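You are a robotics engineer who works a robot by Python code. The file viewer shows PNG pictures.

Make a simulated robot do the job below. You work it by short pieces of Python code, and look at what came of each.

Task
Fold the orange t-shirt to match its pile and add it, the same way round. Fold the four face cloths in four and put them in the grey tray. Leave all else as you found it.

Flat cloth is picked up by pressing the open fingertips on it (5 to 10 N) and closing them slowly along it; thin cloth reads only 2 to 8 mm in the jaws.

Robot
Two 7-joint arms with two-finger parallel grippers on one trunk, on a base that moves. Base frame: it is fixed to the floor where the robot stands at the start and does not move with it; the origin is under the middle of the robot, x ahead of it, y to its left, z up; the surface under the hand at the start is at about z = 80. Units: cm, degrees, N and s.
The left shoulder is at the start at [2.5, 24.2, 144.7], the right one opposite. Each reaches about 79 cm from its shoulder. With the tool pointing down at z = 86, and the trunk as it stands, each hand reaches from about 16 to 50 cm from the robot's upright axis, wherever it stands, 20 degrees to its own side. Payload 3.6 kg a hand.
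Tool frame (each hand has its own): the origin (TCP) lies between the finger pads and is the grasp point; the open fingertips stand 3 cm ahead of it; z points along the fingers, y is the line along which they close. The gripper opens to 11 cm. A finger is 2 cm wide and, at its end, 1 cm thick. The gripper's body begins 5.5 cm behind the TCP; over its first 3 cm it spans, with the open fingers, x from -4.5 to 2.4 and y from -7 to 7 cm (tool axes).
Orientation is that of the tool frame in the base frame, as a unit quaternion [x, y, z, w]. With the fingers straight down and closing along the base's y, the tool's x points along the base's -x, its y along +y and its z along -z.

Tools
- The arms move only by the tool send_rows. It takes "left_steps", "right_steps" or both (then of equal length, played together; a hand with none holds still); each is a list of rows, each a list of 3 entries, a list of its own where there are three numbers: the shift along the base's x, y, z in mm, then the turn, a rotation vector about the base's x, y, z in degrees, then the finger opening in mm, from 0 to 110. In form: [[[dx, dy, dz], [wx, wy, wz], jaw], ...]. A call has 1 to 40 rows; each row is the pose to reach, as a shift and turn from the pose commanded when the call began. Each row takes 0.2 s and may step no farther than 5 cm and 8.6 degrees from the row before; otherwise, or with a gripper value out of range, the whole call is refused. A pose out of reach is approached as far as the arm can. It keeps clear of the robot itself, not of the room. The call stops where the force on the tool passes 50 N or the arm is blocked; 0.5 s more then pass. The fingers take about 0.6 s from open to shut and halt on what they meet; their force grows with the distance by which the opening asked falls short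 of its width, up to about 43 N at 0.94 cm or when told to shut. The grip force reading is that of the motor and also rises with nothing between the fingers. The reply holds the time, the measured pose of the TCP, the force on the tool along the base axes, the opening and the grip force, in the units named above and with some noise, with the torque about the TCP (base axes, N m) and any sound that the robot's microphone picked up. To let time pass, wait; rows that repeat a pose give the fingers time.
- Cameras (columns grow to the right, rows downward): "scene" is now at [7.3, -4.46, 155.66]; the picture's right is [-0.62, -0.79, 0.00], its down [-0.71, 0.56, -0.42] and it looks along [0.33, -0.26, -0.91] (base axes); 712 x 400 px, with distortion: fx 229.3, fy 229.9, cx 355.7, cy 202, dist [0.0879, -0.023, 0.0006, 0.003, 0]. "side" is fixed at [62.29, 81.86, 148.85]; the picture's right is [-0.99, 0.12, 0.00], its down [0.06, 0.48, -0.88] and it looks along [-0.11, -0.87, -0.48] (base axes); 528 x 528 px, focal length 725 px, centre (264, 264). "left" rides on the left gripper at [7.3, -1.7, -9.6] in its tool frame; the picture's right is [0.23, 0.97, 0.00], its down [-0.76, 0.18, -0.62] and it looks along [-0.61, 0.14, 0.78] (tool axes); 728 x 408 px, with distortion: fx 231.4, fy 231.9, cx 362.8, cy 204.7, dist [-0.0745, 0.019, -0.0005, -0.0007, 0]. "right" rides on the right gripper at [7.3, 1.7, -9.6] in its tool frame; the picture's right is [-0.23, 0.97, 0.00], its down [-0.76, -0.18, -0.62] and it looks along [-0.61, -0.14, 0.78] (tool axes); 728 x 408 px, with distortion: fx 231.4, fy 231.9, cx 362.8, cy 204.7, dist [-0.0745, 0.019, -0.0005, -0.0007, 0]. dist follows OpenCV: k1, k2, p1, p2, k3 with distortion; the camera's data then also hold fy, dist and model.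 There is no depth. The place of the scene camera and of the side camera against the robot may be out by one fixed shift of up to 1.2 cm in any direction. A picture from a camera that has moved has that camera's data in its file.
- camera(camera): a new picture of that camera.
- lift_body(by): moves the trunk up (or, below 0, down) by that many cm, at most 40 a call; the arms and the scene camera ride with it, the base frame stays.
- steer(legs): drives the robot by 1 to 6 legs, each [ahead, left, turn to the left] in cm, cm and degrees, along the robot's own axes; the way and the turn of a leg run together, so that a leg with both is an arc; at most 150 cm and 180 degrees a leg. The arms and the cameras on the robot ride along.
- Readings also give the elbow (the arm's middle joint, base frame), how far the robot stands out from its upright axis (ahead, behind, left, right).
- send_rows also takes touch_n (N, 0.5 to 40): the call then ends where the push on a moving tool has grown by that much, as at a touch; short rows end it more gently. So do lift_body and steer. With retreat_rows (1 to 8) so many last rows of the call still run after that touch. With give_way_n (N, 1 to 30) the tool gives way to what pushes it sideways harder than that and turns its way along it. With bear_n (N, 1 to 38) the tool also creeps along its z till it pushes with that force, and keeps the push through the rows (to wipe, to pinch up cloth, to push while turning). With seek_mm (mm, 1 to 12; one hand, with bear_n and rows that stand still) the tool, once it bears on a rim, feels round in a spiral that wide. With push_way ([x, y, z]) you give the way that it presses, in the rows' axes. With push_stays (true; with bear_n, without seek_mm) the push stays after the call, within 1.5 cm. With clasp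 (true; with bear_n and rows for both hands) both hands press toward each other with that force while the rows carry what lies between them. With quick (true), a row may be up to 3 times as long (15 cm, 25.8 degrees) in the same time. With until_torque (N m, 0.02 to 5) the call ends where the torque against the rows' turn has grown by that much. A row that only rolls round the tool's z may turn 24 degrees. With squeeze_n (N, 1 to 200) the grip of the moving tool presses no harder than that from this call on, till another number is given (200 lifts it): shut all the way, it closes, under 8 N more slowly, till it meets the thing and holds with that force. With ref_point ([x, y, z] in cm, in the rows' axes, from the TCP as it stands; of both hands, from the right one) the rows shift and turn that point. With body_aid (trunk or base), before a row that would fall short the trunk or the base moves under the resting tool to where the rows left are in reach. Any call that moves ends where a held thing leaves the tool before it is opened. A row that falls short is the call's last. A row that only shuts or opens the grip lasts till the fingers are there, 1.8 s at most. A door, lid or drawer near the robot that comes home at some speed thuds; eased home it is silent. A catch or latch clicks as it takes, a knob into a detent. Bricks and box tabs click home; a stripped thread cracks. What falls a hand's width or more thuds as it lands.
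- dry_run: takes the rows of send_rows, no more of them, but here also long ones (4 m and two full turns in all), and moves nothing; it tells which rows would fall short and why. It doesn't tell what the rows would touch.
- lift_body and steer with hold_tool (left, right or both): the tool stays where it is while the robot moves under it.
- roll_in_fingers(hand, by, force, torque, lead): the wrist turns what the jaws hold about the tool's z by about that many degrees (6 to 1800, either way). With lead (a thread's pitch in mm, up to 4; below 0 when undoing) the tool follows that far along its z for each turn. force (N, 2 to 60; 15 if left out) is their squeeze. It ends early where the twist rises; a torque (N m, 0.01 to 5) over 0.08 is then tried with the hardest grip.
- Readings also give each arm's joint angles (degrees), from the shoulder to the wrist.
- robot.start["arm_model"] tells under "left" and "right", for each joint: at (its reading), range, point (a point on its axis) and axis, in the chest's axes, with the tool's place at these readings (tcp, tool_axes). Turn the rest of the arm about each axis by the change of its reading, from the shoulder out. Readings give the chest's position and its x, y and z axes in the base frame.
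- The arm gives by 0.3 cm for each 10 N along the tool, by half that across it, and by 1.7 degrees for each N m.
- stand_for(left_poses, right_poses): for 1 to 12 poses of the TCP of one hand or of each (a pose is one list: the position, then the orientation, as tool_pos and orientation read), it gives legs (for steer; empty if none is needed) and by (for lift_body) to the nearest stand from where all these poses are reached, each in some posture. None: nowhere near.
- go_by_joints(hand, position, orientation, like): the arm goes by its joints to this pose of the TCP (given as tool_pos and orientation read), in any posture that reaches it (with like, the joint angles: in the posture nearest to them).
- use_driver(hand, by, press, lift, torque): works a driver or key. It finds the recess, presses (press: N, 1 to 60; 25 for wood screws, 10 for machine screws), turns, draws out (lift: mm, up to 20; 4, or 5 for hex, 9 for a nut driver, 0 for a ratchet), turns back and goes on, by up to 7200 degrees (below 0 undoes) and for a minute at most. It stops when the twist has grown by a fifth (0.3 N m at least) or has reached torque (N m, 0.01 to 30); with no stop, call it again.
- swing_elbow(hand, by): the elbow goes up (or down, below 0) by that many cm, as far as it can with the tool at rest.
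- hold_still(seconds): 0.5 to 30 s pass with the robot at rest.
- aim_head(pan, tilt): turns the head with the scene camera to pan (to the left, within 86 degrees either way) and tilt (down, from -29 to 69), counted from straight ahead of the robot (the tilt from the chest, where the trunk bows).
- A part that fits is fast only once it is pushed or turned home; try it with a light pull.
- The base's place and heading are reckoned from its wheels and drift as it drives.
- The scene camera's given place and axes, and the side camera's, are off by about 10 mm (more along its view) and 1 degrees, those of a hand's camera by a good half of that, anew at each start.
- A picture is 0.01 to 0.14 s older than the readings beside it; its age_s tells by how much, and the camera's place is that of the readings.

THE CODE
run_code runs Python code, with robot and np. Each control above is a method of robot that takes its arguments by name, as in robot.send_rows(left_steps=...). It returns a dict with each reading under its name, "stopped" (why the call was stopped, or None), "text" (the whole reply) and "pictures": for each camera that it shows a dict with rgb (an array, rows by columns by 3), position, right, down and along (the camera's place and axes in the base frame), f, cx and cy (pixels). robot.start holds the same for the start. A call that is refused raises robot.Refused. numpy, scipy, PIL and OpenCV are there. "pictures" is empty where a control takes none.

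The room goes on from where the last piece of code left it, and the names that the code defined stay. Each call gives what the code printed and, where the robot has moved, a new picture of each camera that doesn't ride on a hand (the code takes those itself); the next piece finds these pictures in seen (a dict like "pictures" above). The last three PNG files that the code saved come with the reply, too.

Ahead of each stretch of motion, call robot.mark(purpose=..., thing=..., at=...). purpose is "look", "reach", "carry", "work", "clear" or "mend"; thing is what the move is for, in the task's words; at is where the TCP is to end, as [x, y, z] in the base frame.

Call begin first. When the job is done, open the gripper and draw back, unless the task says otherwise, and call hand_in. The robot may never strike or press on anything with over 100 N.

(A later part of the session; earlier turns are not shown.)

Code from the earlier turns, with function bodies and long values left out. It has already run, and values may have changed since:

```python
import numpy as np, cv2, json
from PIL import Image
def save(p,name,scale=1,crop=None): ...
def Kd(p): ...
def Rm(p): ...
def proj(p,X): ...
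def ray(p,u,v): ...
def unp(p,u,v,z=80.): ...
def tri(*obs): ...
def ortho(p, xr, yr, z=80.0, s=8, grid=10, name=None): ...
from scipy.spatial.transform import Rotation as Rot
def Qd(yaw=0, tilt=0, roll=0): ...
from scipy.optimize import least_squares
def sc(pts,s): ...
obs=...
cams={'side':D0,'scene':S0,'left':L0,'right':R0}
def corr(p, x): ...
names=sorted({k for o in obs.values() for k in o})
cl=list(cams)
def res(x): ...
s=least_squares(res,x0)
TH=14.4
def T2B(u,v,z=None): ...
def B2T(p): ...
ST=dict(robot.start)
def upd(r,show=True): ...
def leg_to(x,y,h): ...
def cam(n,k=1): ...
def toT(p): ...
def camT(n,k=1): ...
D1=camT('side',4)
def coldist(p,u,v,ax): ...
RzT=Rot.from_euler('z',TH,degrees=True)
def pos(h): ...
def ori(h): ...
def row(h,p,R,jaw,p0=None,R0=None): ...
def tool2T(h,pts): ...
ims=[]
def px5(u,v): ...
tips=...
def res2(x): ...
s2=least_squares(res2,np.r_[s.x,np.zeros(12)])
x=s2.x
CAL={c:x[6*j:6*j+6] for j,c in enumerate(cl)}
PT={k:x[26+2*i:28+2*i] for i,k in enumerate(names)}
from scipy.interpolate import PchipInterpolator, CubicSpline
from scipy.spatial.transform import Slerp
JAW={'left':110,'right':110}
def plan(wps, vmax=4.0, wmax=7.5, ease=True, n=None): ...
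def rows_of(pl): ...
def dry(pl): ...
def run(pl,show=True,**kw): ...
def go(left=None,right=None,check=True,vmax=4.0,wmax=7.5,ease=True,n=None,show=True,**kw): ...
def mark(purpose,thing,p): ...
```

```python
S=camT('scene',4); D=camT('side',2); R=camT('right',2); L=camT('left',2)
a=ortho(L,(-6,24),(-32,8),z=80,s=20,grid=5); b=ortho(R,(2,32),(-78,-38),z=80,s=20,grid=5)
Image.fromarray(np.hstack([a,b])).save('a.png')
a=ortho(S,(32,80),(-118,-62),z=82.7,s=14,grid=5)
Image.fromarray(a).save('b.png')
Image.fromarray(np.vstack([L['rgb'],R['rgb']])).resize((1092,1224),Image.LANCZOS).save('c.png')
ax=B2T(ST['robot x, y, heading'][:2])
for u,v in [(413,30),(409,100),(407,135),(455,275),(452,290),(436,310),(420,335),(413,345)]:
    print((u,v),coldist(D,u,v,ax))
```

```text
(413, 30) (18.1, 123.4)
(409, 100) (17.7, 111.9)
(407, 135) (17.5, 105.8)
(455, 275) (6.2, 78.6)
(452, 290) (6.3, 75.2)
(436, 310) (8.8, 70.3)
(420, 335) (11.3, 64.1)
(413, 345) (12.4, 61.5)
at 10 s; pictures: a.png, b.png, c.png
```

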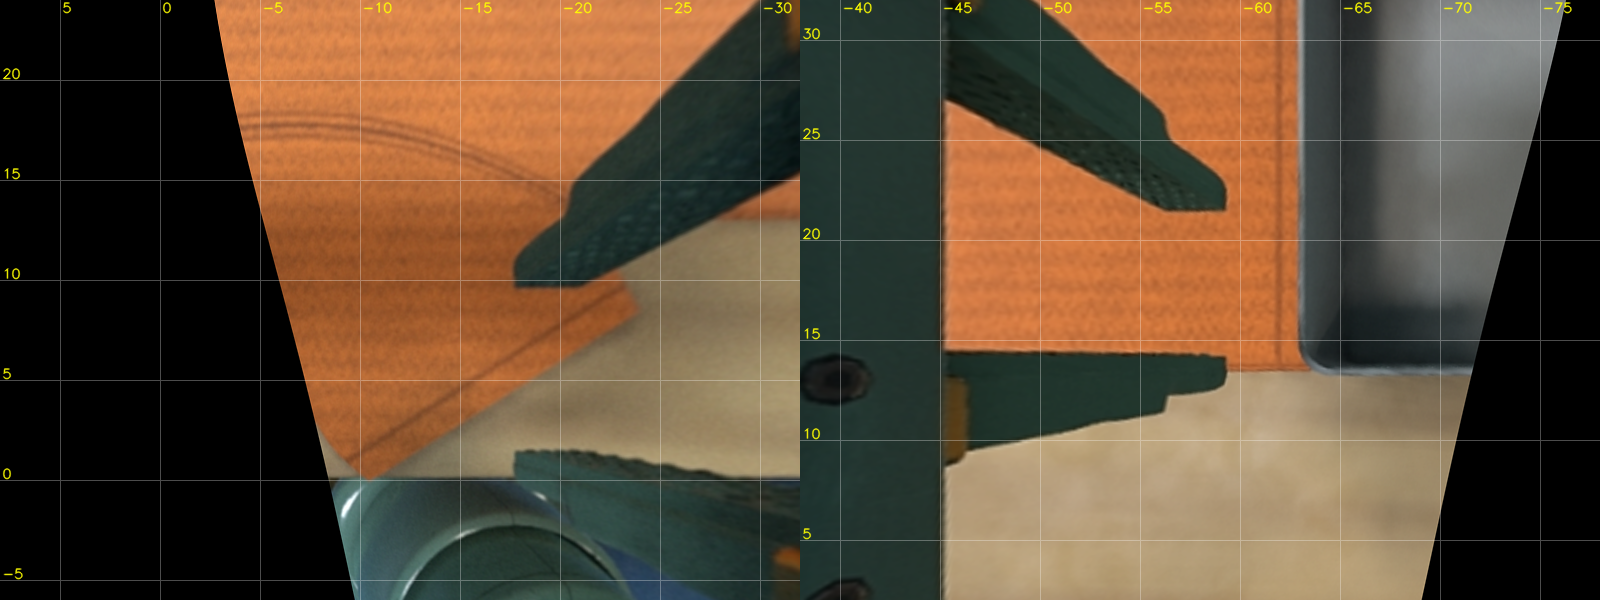

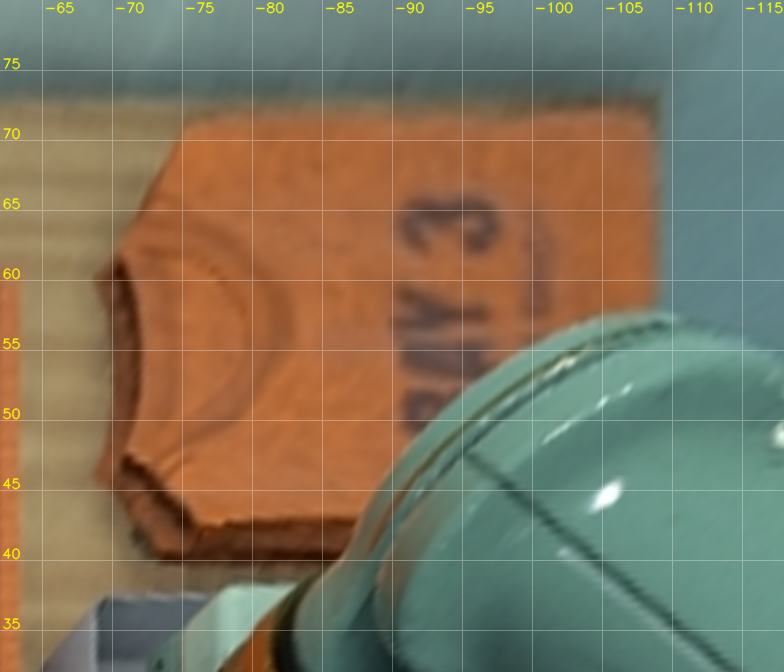

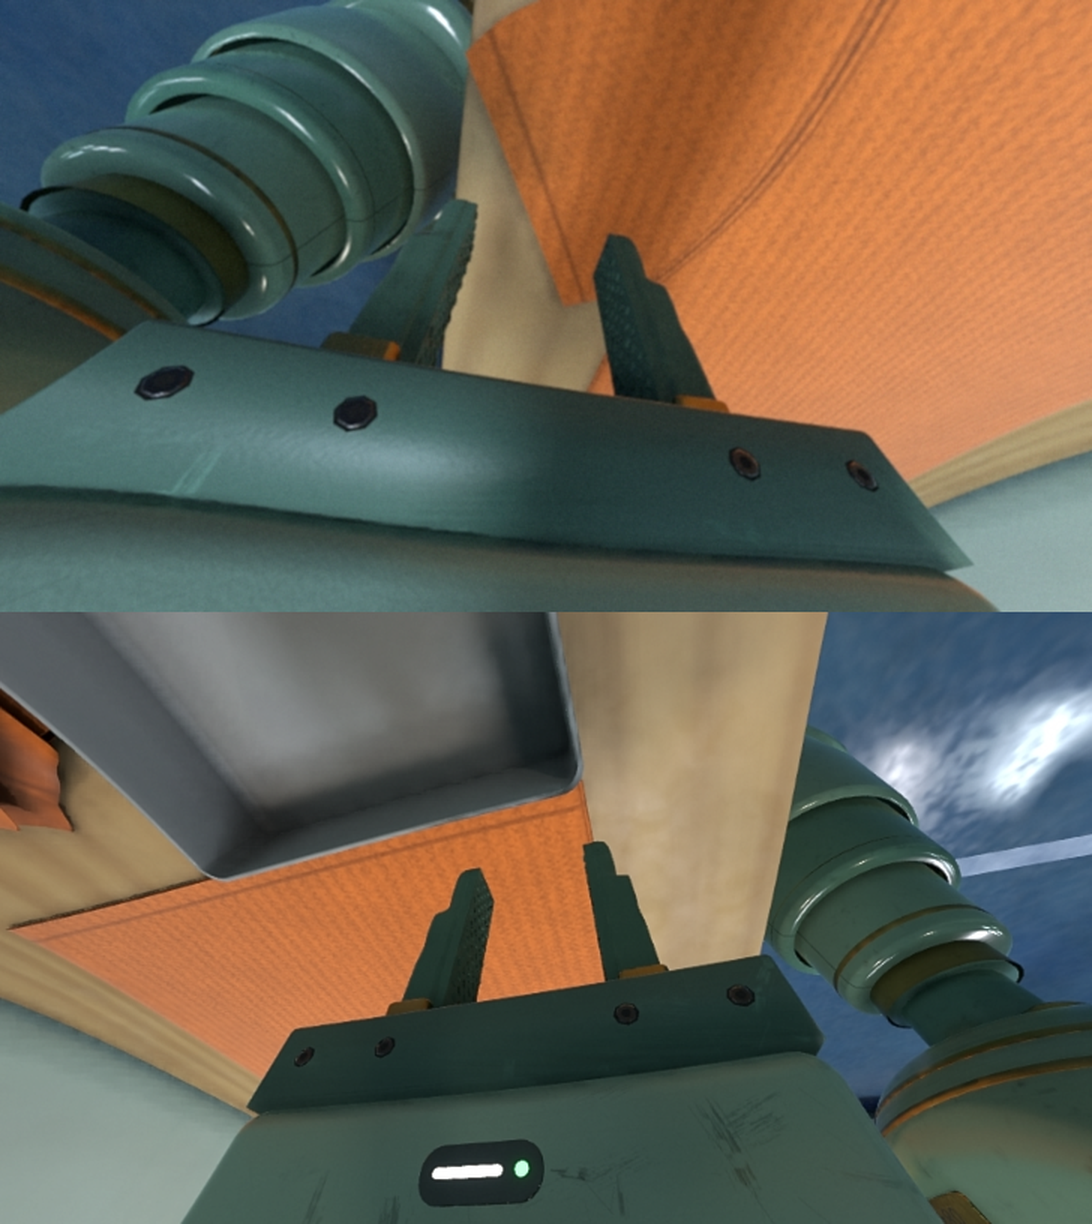

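```python
mark('reach','orange t-shirt',[5.1,-13,83])
go(left=[([5.1,-13,83.9],Qd(-90),45)],right=[([16.7,-62,83.9],Qd(90),45)],show=False)
still=lambda j,n:[[[0,0,0],[0,0,0],j]]*n
r=upd(robot.send_rows(left_steps=still(45,5),right_steps=still(45,5),bear_n=7))
print(r['text'])
```

```text
t 13.0 stopped None
  left T [  5.03 -13.01  83.17] F [-0.7, 0.3, 2.3] w 4.37 g 0.5 elb [ -1.3  14.8 107.5] q [50.7, 44.9, -88.5, 124.1, 77.3, -100.1, 22.0]
  right T [ 16.72 -61.98  83.32] F [0.5, -0.7, 5.8] w 4.39 g 0.1 elb [ -6.1 -78.1 109.6] q [41.0, 56.4, -60.0, 101.6, 87.0, -94.0, -21.5]
  base [7.4, -28.77, 14.4] [-23.7 -29.7] chest [10.41, -27.6, 124.74] [0.964, 0.2469, -0.0985] out [46.0, 29.0, 50.0, 56.0]
   {'left_mean force': [-0.72, 0.27, 1.24], 'right_mean force': [-0.14, -0.75, 4.29], "left joints allow a turn about the tool's z of": [200.0, -150.0], "right joints allow a turn about the tool's z of": [190.0, -150.0]}
time_s: 13.0
left_tool_pos: [31.06, -5.46, 83.17]
left_orientation: [0.615, 0.789, 0.0, 0.001]
left_wrist_force: [-0.7, 0.3, 2.3]
left_mean force: [-0.72, 0.27, 1.24]
left_wrist_torque: [0.04, -0.01, 0.01]
left_grip_width: 4.37
left_grip_force: 0.5
left_joint angles: [50.7, 44.9, -88.5, 124.1, 77.3, -100.1, 22.0]
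left_elbow: [18.01, 19.91, 107.48]
right_tool_pos: [54.56, -49.98, 83.32]
right_orientation: [0.792, -0.61, 0.003, 0.002]
right_wrist_force: [0.5, -0.7, 5.8]
right_mean force: [-0.14, -0.75, 4.29]
right_wrist_torque: [0.03, -0.11, 0.01]
right_grip_width: 4.39
right_grip_force: 0.1
right_joint angles: [41.0, 56.4, -60.0, 101.6, 87.0, -94.0, -21.5]
right_elbow: [36.5, -71.3, 109.6]
left joints allow a turn about the tool's z of: [200.0, -150.0]
right joints allow a turn about the tool's z of: [190.0, -150.0]
trunk travel left (down, up): [-36.1, 40.2]
robot x, y, heading: [7.4, -28.77, 14.4]
stands out: [46.0, 29.0, 50.0, 56.0]
chest position: [10.41, -27.6, 124.74]
chest axes: [[0.964, 0.2469, -0.0985], [-0.2482, 0.9687, -0.0002], [0.0954, 0.0246, 0.9951]]
head pan, tilt: [-8.0, 49.9]
at 13 s; pictures: scene, side
```

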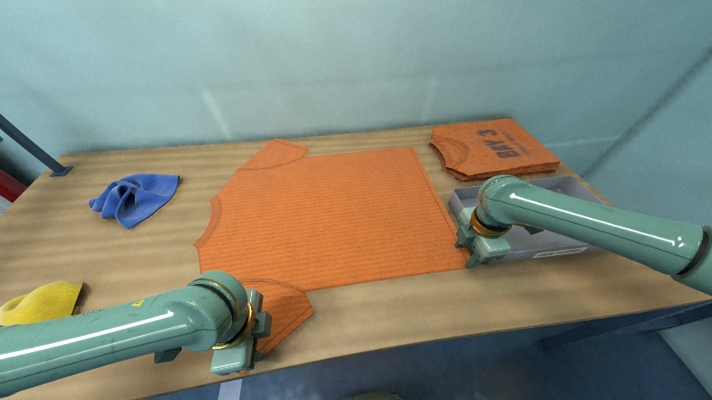

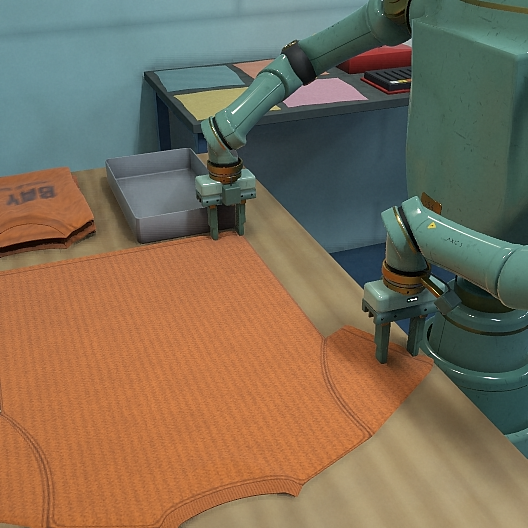

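```python
Lb=camT('left'); Rb=camT('right')
def close_rows(h,w0,shift,pre=3,step=6):
    js=list(np.arange(w0-step,5,-step))+[0]
    rows=[[[0,0,0],[0,0,0],w0]]*pre
    for j in js:
        f=min(1,(w0-j)/(w0-5)); d=RzT.apply(np.array(shift,float)*f)*10
        rows.append([[float(a) for a in d],[0,0,0],float(j)])
    rows+= [rows[-1]]*1
    return rows
mark('reach','orange t-shirt',[7,-13,83.1])
r=upd(robot.send_rows(left_steps=close_rows('left',45,[1.8,0,0]),right_steps=close_rows('right',45,[1.8,0,0]),bear_n=7))
JAW['left']=JAW['right']=0
def handpics(name='a.png',extra=None,s=1.2):
    global L,R
    L=camT('left'); R=camT('right')
    im=np.hstack([L['rgb'],R['rgb']])
    if extra is not None: im=np.vstack([np.hstack([e['rgb'] for e in extra]),im])
    Image.fromarray(im).resize((int(im.shape[1]*s),int(im.shape[0]*s)),Image.LANCZOS).save(name)
handpics(extra=[Lb,Rb])
```

```text
t 15.9 stopped None
  left T [  6.78 -13.01  83.1 ] F [-2.5, 0.4, 8.0] w 0.3 g 43.0 elb [ -0.7  14.3 107.7] q [51.9, 43.9, -87.5, 120.8, 79.2, -99.3, 19.1]
  right T [ 18.45 -61.98  83.34] F [-1.3, 0.1, 6.0] w 0.37 g 42.8 elb [ -4.9 -77.3 109.2] q [43.0, 53.9, -59.9, 97.3, 88.3, -95.3, -23.0]
  base [7.4, -28.77, 14.4] [-23.7 -29.7] chest [10.35, -27.62, 124.73] [0.964, 0.247, -0.098] out [48.0, 29.0, 50.0, 55.0]
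   {"left joints allow a turn about the tool's z of": [190.0, -150.0], "right joints allow a turn about the tool's z of": [190.0, -140.0]}
at 16 s; pictures: scene, side, a.png
```

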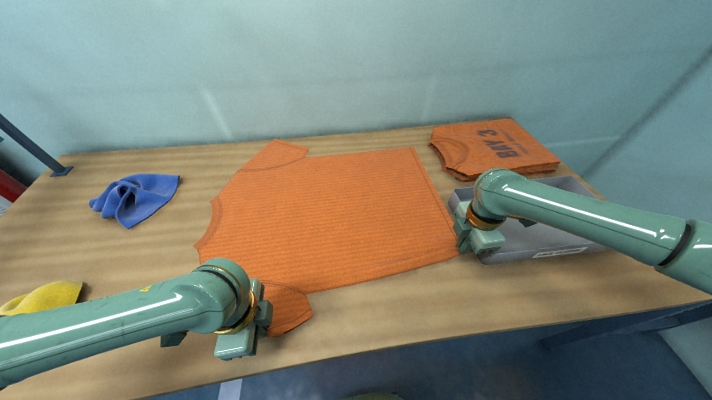

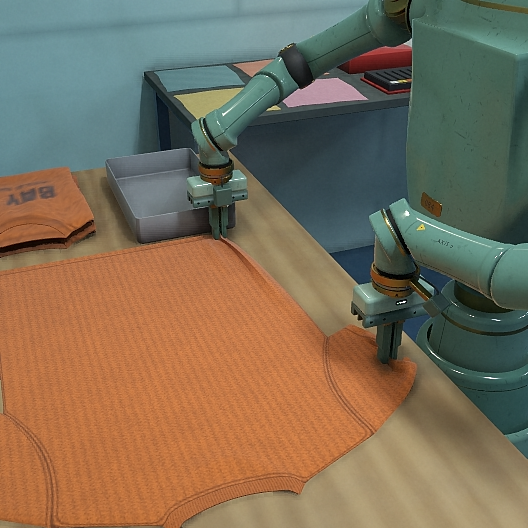

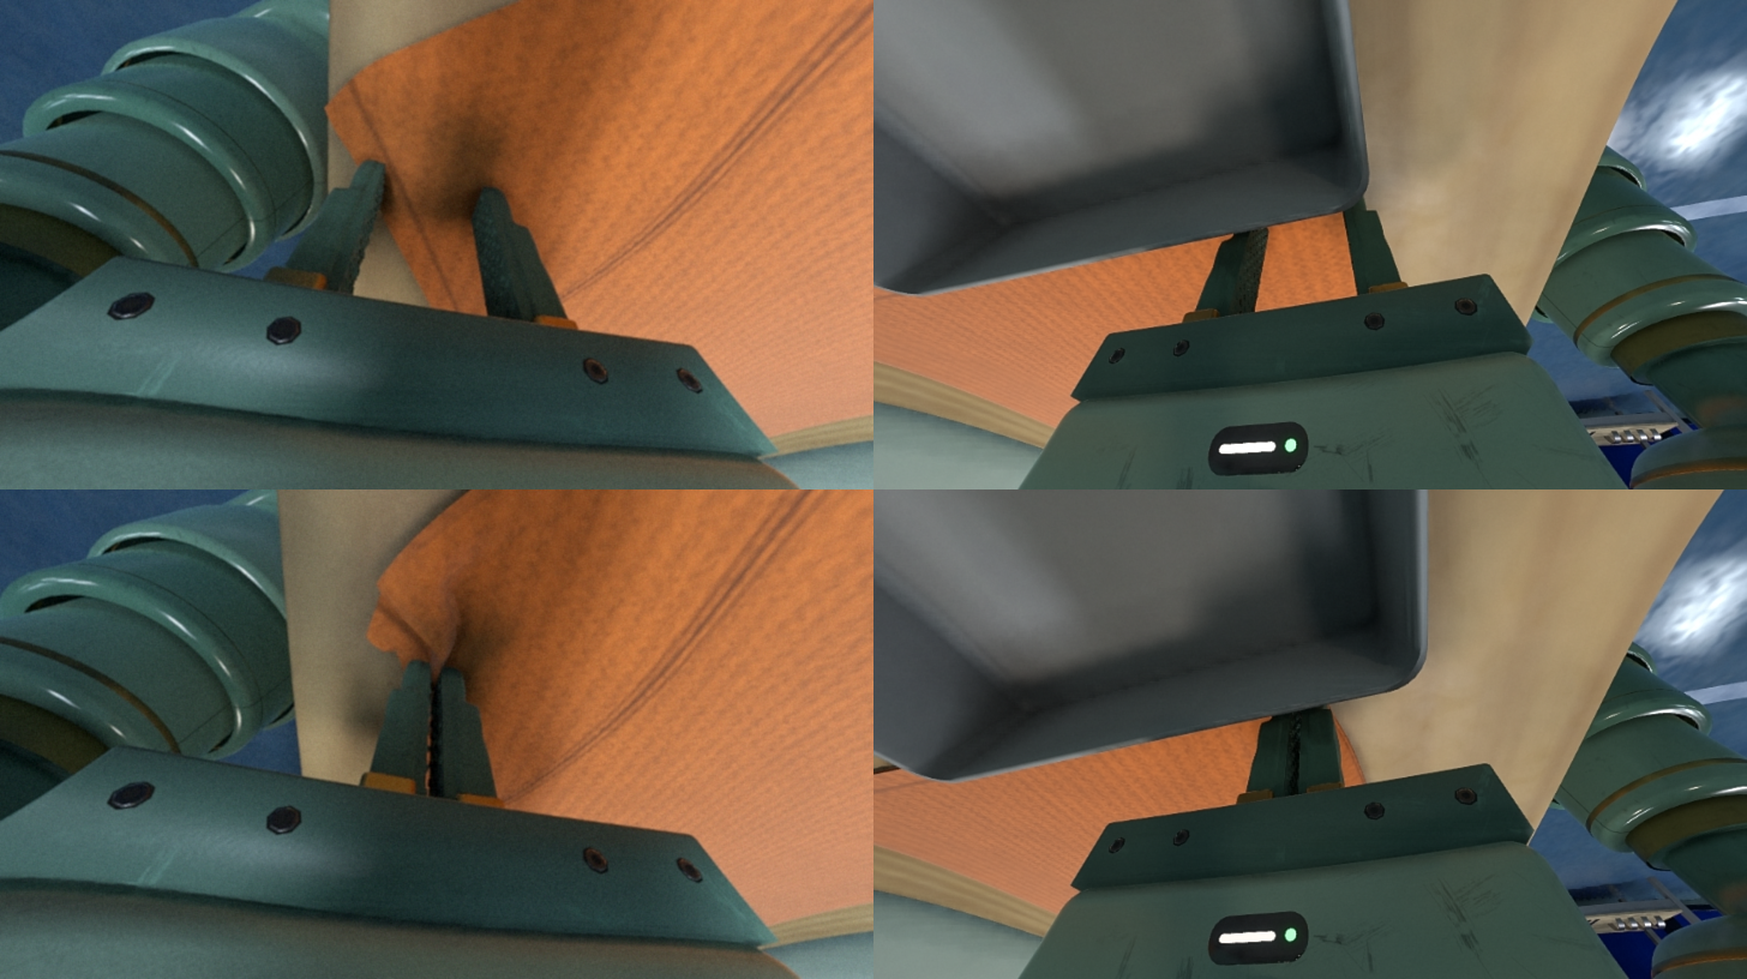

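```python
mark('work','orange t-shirt',[-15.5,-13,85])
go(left=[([6.3,-13,84.8],Qd(-90),0)],right=[([18,-62,85],Qd(90),0)],n=3,show=False)
r=upd(robot.steer(legs=[[-21.5,0,0]]))
S=camT('scene',3); D=camT('side',2)
ortho(S,(-25,80),(-85,25),s=9,name='b.png',grid=5)
handpics()
```

```text
t 19.5 stopped None
  left T [-15.07 -13.21  84.58] F [-0.5, 0.1, 0.7] w 0.3 g 43.3 elb [-21.9  14.5 108.4] q [53.3, 44.8, -87.5, 123.9, 81.2, -101.5, 22.2]
  right T [ -3.35 -62.25  84.78] F [0.1, -0.3, 0.1] w 0.37 g 43.5 elb [-26.7 -78.2 110. ] q [43.5, 55.9, -59.5, 100.4, 90.1, -96.3, -21.5]
  base [-13.87, -33.74, 14.3] [-45.5 -29.2] chest [-10.31, -33.22, 124.72] [0.9639, 0.2475, -0.0982] out [48.0, 31.0, 50.0, 56.0]
at 20 s; pictures: scene, side, b.png, a.png
```

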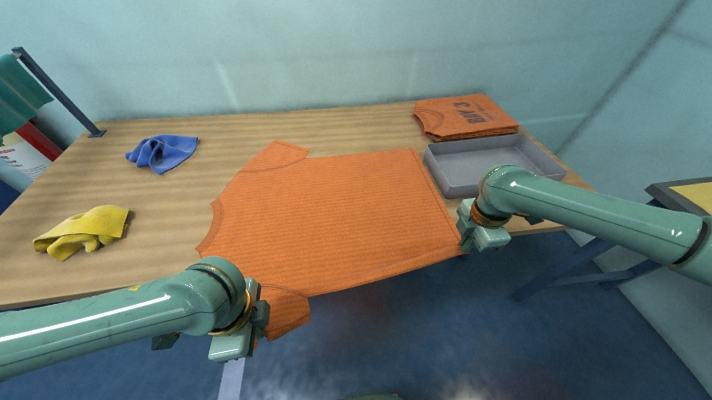

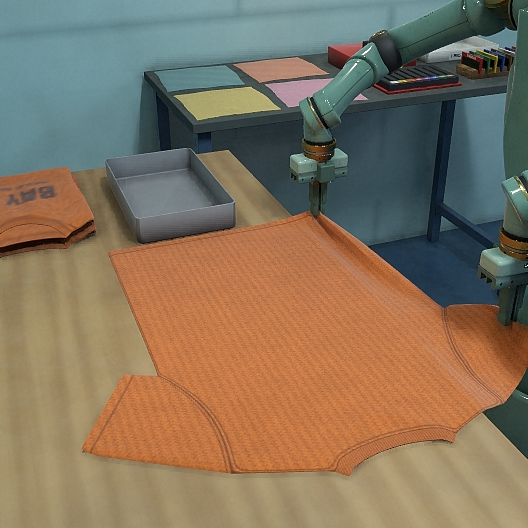

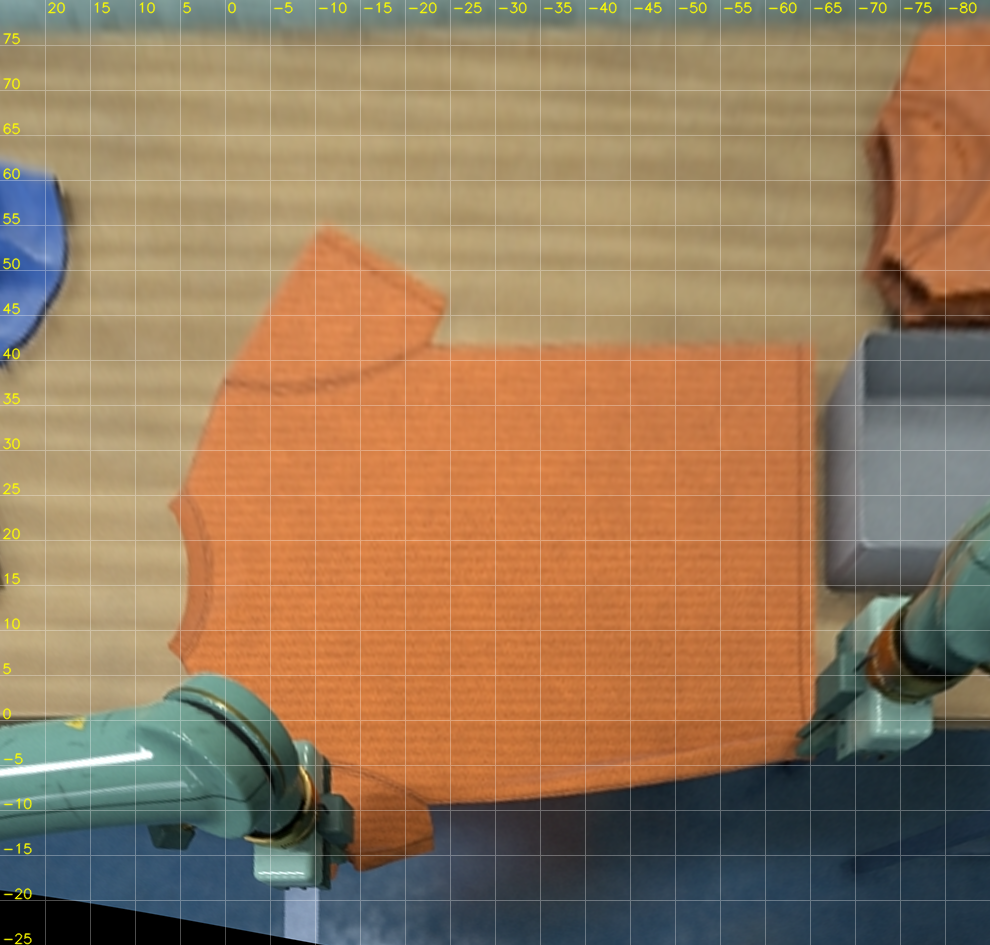

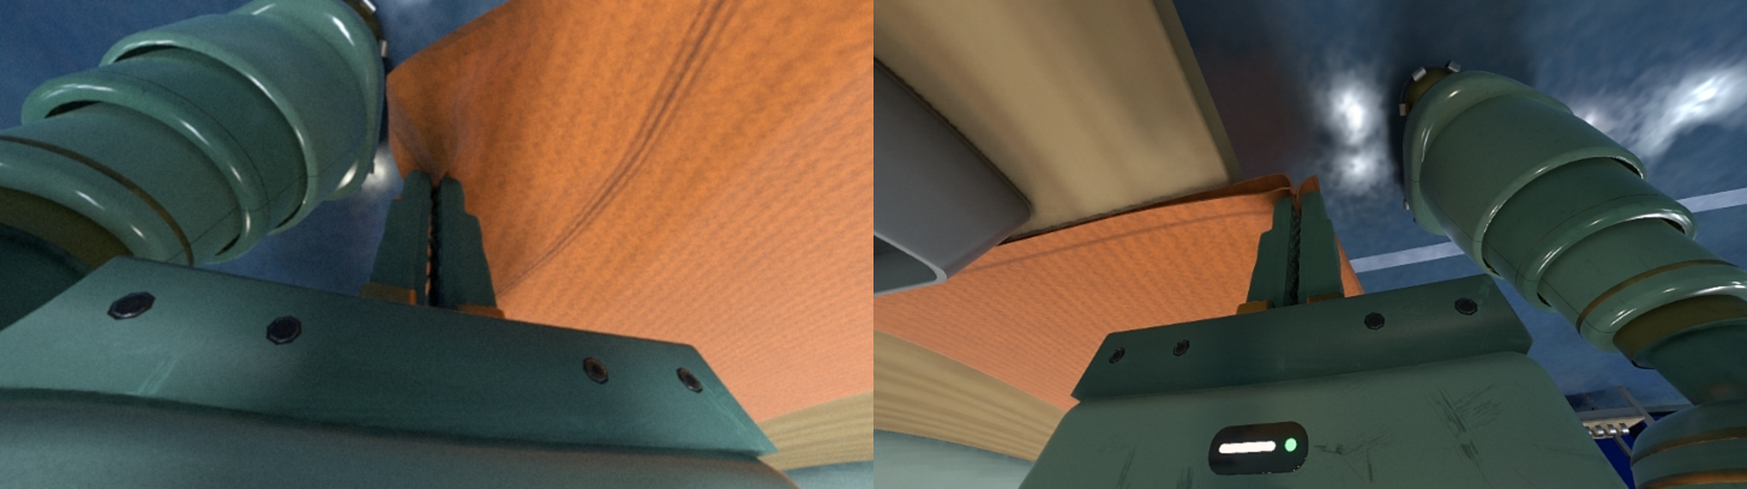

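```python
def vplane(p,v0,ur,zr,s=10,grid=5,uoff=0):
    us=np.arange(ur[0],ur[1],1/s); zs=np.arange(zr[1],zr[0],-1/s)
    U,Z=np.meshgrid(us,zs)
    uv=proj(p,np.stack([U+uoff,np.full_like(U,v0),Z],-1)).astype(np.float32)
    im=cv2.remap(np.ascontiguousarray(p['rgb']),uv[...,0],uv[...,1],cv2.INTER_CUBIC)
    im=np.clip(im.astype(float)*1.5,0,255).astype(np.uint8)
    ov=im.copy()
    for g in np.arange(np.ceil(ur[0]/grid)*grid,ur[1],grid):
        c=int((g-ur[0])*s); cv2.line(ov,(c,0),(c,im.shape[0]),(255,255,255),1)
    for g in np.arange(np.ceil(zr[0]/grid)*grid,zr[1],grid):
        r=int((zr[1]-g)*s); cv2.line(ov,(0,r),(im.shape[1],r),(255,255,255),1)
    im=cv2.addWeighted(im,.7,ov,.3,0)
    for g in np.arange(np.ceil(ur[0]/grid)*grid,ur[1],grid): cv2.putText(im,f'{g:g}',(int((g-ur[0])*s)+2,12),0,0.4,(255,255,0),1,cv2.LINE_AA)
    for g in np.arange(np.ceil(zr[0]/grid)*grid,zr[1],grid): cv2.putText(im,f'{g:g}',(2,int((zr[1]-g)*s)-2),0,0.4,(255,255,0),1,cv2.LINE_AA)
    return im
a=vplane(R,-29.5,(-20,30),(20,120),uoff=-45.2); b=vplane(L,-29.5,(-20,30),(20,120),uoff=-45.2); c=vplane(D1,-29.5,(-20,30),(40,140),uoff=-23.7)
Image.fromarray(np.hstack([a,b,c])).save('a.png')
```

```text
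at 20 s; pictures: a.png
```

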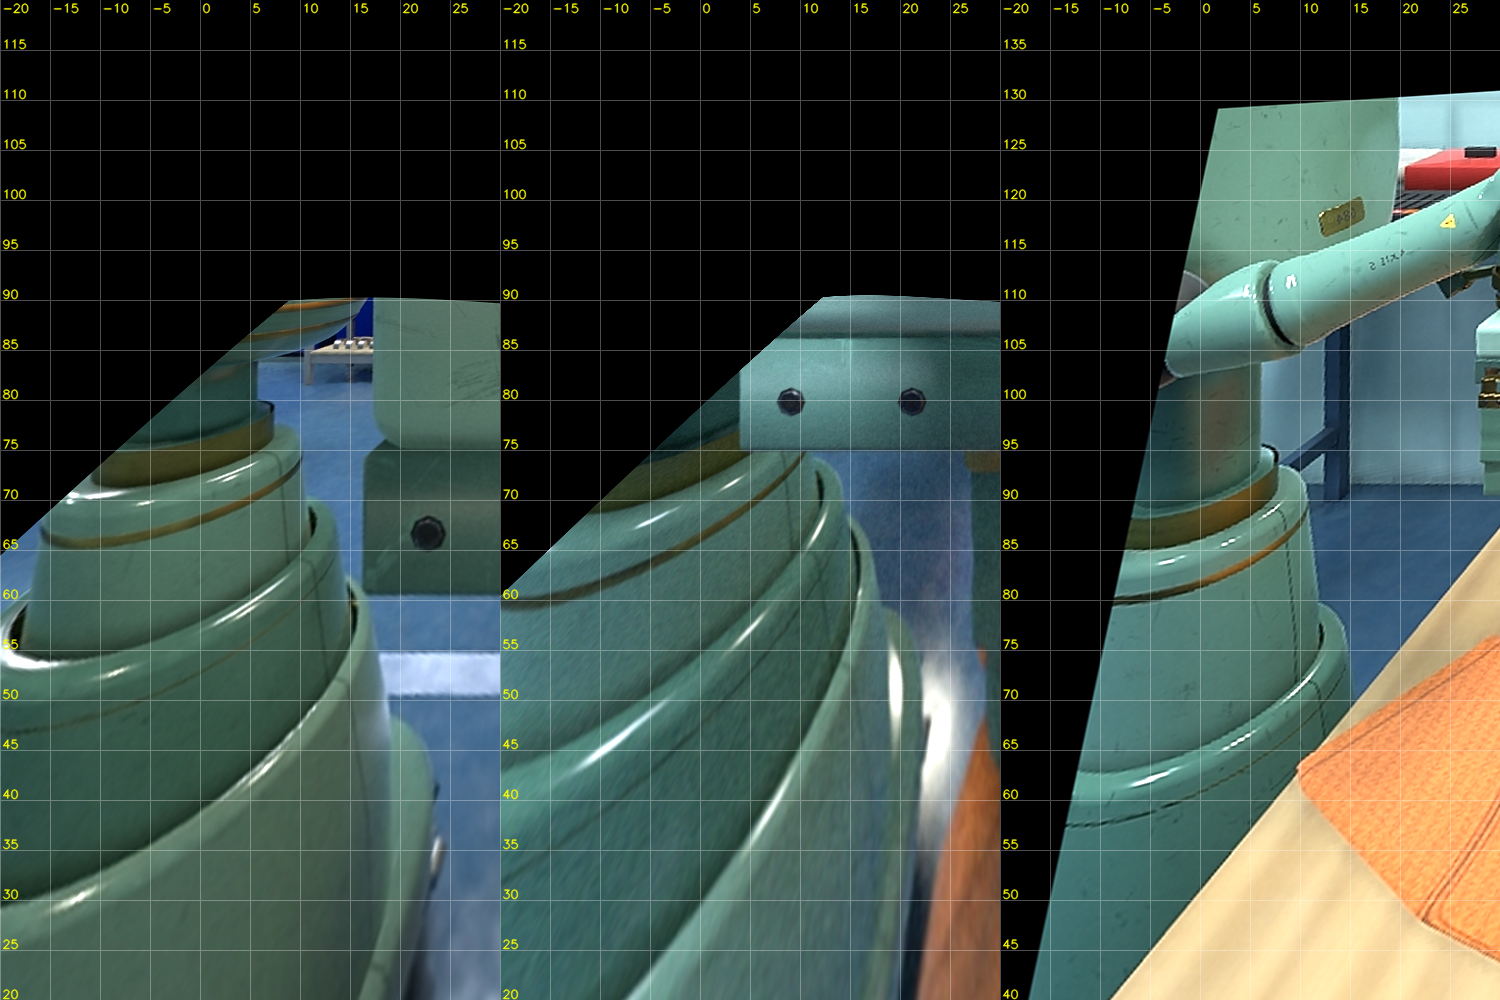

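```python
def tip2tcp(tip,R): return np.array(tip,float)-3*R.apply([0,0,1])
u0=1.85; z0=80.3
def arc_wp(r,v,yaw,angs,tilts,sgn=1,u0=u0,k=0.94,zadd=0.8):
    out=[]
    for a,t in zip(angs,tilts):
        R=Qd(0,t,yaw); ar=np.radians(a)
        out.append((tip2tcp([u0-sgn*k*r*np.cos(ar),v,z0+k*r*np.sin(ar)+zadd],R),R,0))
    return out
angs=[25,50,75,100,120,138]
wl=arc_wp(17,-13,-90,angs,[0]*6); wr=arc_wp(5.6,-62,90,angs,[0]*6,zadd=1.0)
print([np.round(w[0],1) for w in wl],[np.round(w[0],1) for w in wr])
mark('work','orange t-shirt',[20,-13,83.5])
go(left=wl,right=wr,vmax=3.2)
D=camT('side'); save(D,'b.png',1.5)
tg=T2B(-16.5,-35); lg=leg_to(tg[0],tg[1],TH-15); print(lg)
r=upd(robot.steer(legs=[lg],hold_tool='both'))
handpics()
```

```text
[array([-12.6, -13. ,  90.9]), array([ -8.4, -13. ,  96.3]), array([ -2.3, -13. ,  99.5]), array([  4.6, -13. ,  99.8]), array([  9.8, -13. ,  97.9]), array([ 13.7, -13. ,  94.8])] [array([ -2.9, -62. ,  86.5]), array([ -1.5, -62. ,  88.3]), array([  0.5, -62. ,  89.4]), array([  2.8, -62. ,  89.5]), array([  4.5, -62. ,  88.9]), array([  5.8, -62. ,  87.8])]
t 23.7 stopped None
  left T [ 13.71 -13.03  94.71] F [-0.6, 0.0, 0.6] w 0.3 g 43.0 elb [-11.    2.2 115.1] q [75.7, 19.2, -72.1, 59.1, 103.0, -108.5, -18.3]
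  right T [  5.77 -62.    87.82] F [0.1, -0.2, -0.2] w 0.35 g 42.7 elb [-20.5 -73.7 110.1] q [55.2, 44.2, -58.6, 80.3, 95.3, -104.1, -28.2]
  base [-13.82, -33.73, 14.3] [-45.5 -29.2] chest [-10.17, -33.19, 124.78] [0.9638, 0.2475, -0.0987] out [65.0, 31.0, 39.0, 52.0]
   {"left joints allow a turn about the tool's z of": [150.0, -190.0], "right joints allow a turn about the tool's z of": [200.0, -140.0]}
[29.563855232522062, -1.9150332638683933, -14.900000000000006]
t 29.7 stopped None
  left T [ 13.28 -12.82  94.71] F [-0.7, 0.3, 0.8] w 0.3 g 43.3 elb [  4.8  14.6 117.8] q [60.7, 71.1, -77.6, 137.6, 98.8, -101.6, 20.0]
  right T [  5.55 -61.84  87.86] F [0.0, -0.3, -0.2] w 0.35 g 42.8 elb [-12.7 -84.2 109.1] q [44.7, 53.2, -69.1, 125.9, 88.8, -108.3, 0.3]
  base [9.9, -32.39, 2.6] [-22.2 -33.8] chest [13.59, -32.04, 124.78] [0.9941, 0.0442, -0.0988] out [39.0, 31.0, 59.0, 54.0]
   {'cut short': 'leg 1'}
at 30 s; pictures: scene, side, b.png, a.png
```

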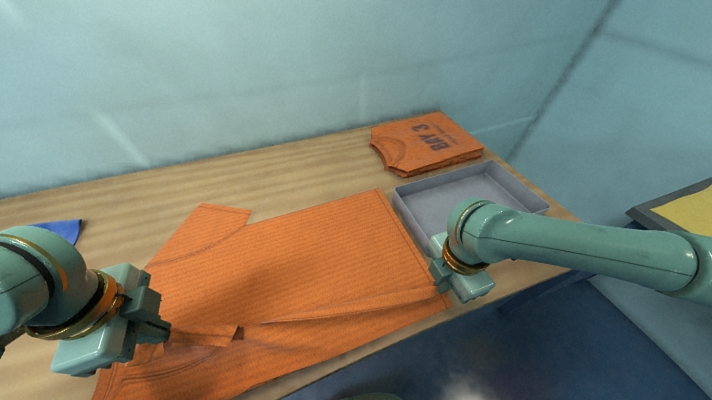

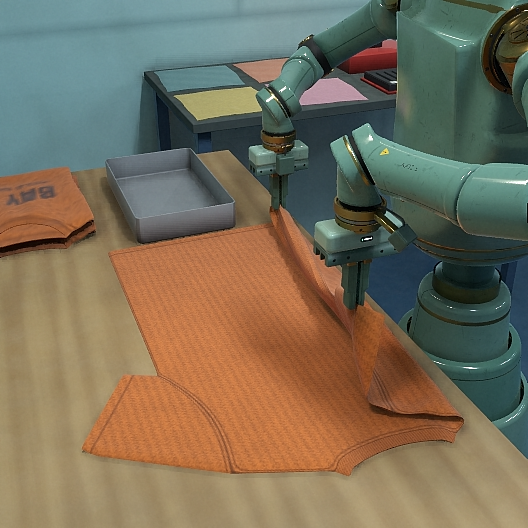

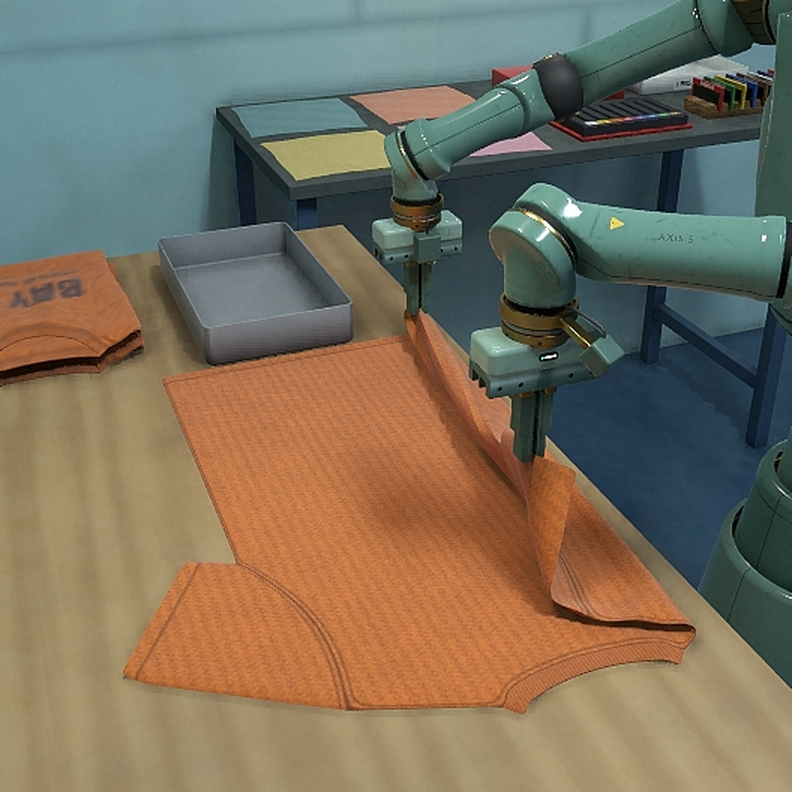

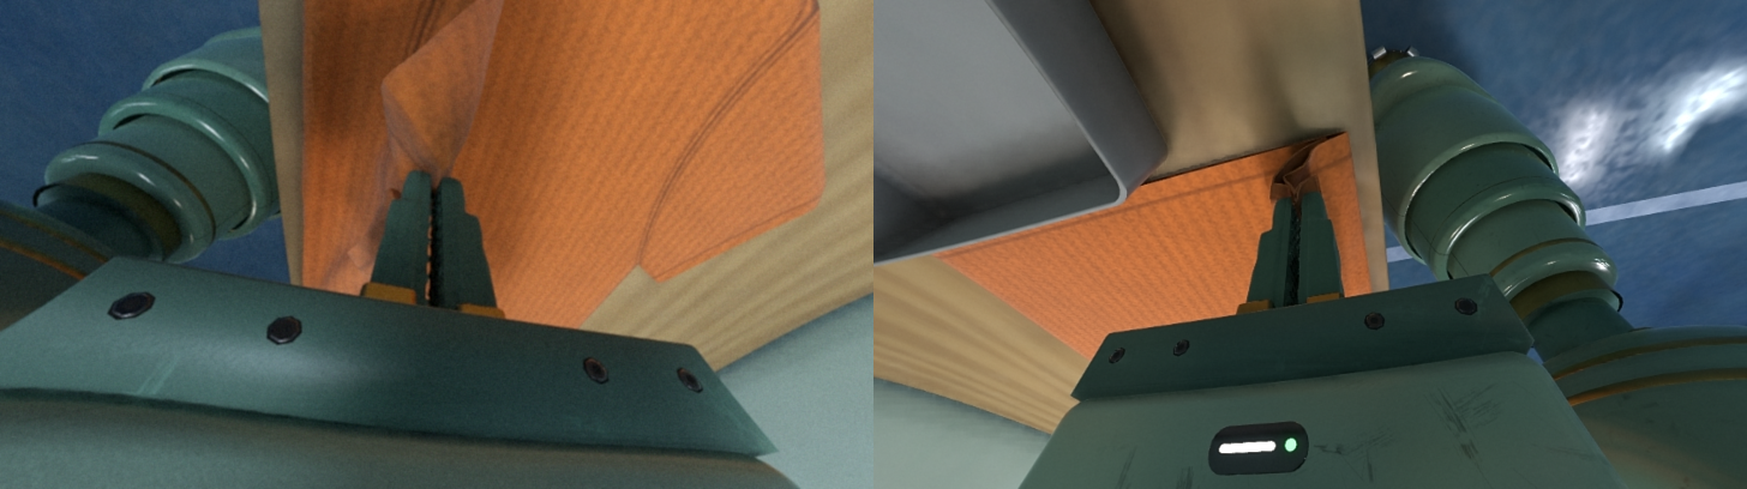

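```python
def wp(tip,R,j): return (tip2tcp(tip,R),R,j)
wl=[wp([16.3,-13,86.8],Qd(0,-18,-90),0),wp([18.0,-13,82.2],Qd(0,-35,-90),0)]
wr=[wp([6.3,-62,83.6],Qd(0,-18,90),0),wp([6.8,-62,82.1],Qd(0,-35,90),0)]
mark('work','orange t-shirt',wl[-1][0])
go(left=wl,right=wr,vmax=2.5,wmax=6)
D=camT('side',2); S=camT('scene',2)
a=ortho(D,(-5,60),(-75,12),z=80.4,s=10,grid=5); b=ortho(S,(-5,60),(-75,12),z=80.4,s=10,grid=5)
Image.fromarray(np.hstack([a,b])).save('b.png'); handpics()
```

```text
t 32.4 stopped None
  left T [ 19.76 -13.03  84.71] F [-0.8, 0.5, 1.7] w 0.3 g 42.8 elb [ 11.4   5.6 111.6] q [60.4, 47.6, -82.2, 83.2, 131.7, -113.8, -7.0]
  right T [  8.59 -62.03  84.57] F [-0.3, -0.1, -0.3] w 0.35 g 42.7 elb [ -3.2 -78.2 108.7] q [58.8, 34.9, -81.0, 86.2, 129.1, -128.4, -3.4]
  base [9.9, -32.39, 2.6] [-22.2 -33.8] chest [13.58, -32.06, 124.78] [0.9941, 0.0442, -0.0987] out [53.0, 31.0, 52.0, 47.0]
   {"left joints allow a turn about the tool's z of": [190.0, -210.0], "right joints allow a turn about the tool's z of": [210.0, -190.0]}
at 33 s; pictures: scene, side, b.png, a.png
```

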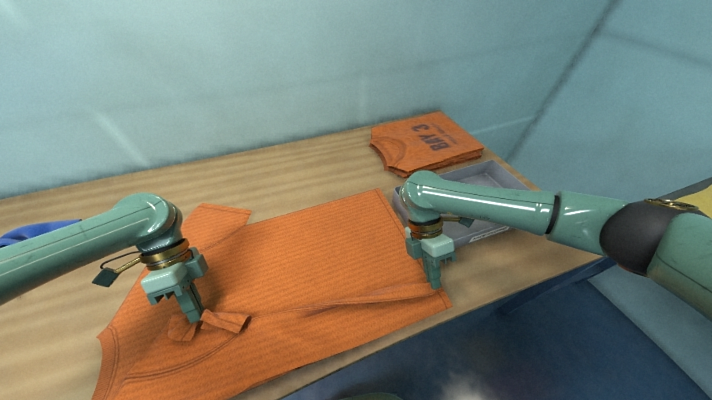

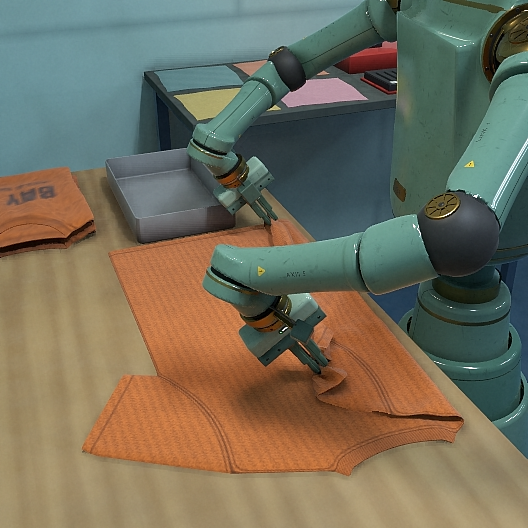

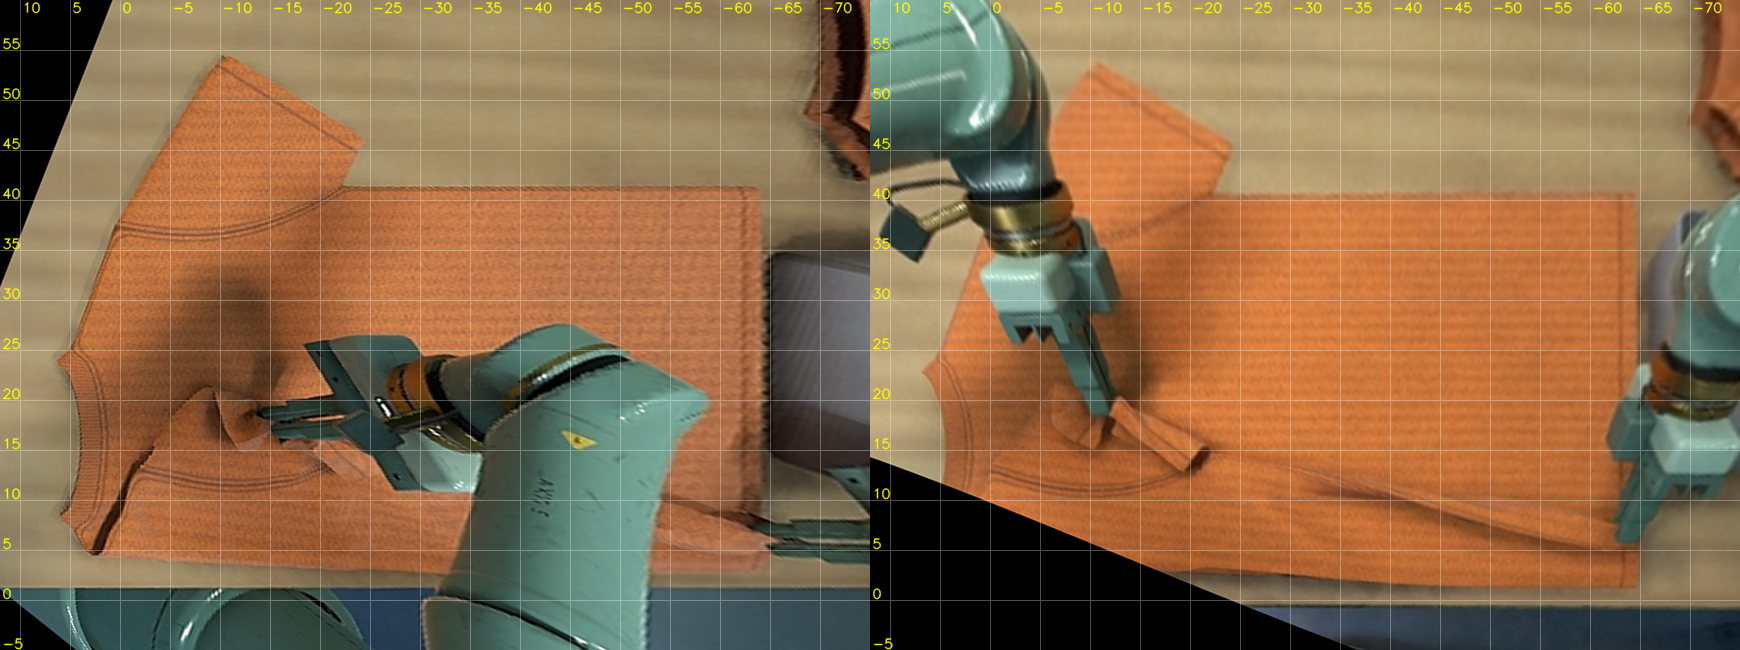

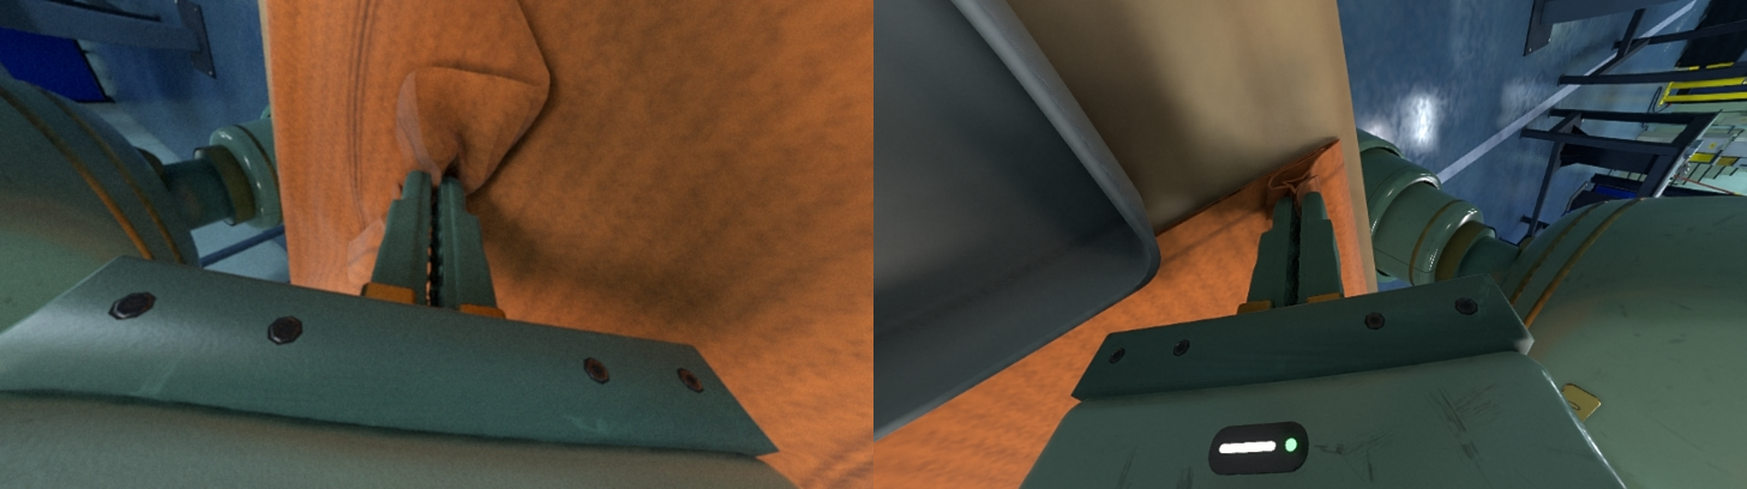

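```python
a=ortho(L,(-5,45),(-30,12),z=80.3,s=16,grid=5); b=ortho(R,(-5,45),(-78,-40),z=80.3,s=16,grid=5)
Image.fromarray(np.hstack([a,b])).save('b.png')
```

```text
at 33 s; pictures: b.png
```

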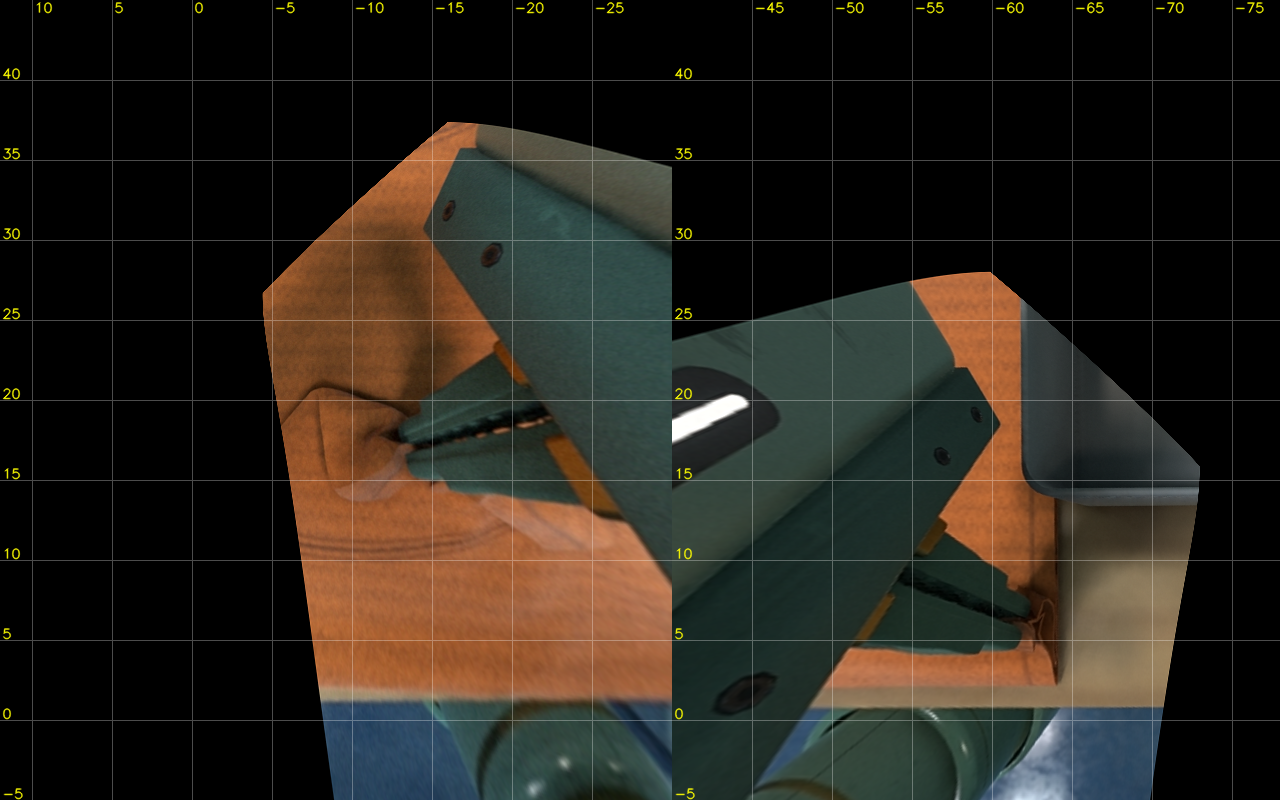

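```python
Rl=Qd(0,-35,-90)
wl=[wp([10.5,-13,90.5],Rl,0),wp([1.0,-13,95.8],Rl,0),wp([8.0,-13,89.6],Rl,0),wp([15.6,-13,82.6],Rl,0),wp([17.1,-13,82.1],Rl,0)]
mark('mend','orange t-shirt',wl[-1][0])
go(left=wl,vmax=2.6,wmax=6)
def views(ur=(-5,60),vr=(-75,12),z=80.3,s=10,name='b.png'):
    global D,S
    D=camT('side',2); S=camT('scene',2)
    a=ortho(D,ur,vr,z=z,s=s,grid=5); b=ortho(S,ur,vr,z=z,s=s,grid=5)
    Image.fromarray(np.hstack([a,b])).save(name)
views(); handpics()
```

```text
t 36.7 stopped None
  left T [ 18.85 -13.02  84.58] F [-1.1, 0.7, 1.2] w 0.3 g 42.7 elb [ 11.2   6.  111.7] q [60.2, 48.6, -83.1, 85.4, 131.0, -112.3, -6.4]
  right T [  8.58 -62.03  84.49] F [-0.2, 0.0, -0.2] w 0.35 g 43.3 elb [ -3.  -78.1 108.6] q [58.8, 34.7, -81.1, 85.8, 129.4, -128.5, -3.6]
  base [9.9, -32.39, 2.6] [-22.2 -33.8] chest [13.58, -32.06, 124.78] [0.9941, 0.0443, -0.0987] out [52.0, 31.0, 52.0, 47.0]
   {"left joints allow a turn about the tool's z of": [190.0, -210.0]}
at 37 s; pictures: scene, side, b.png, a.png
```

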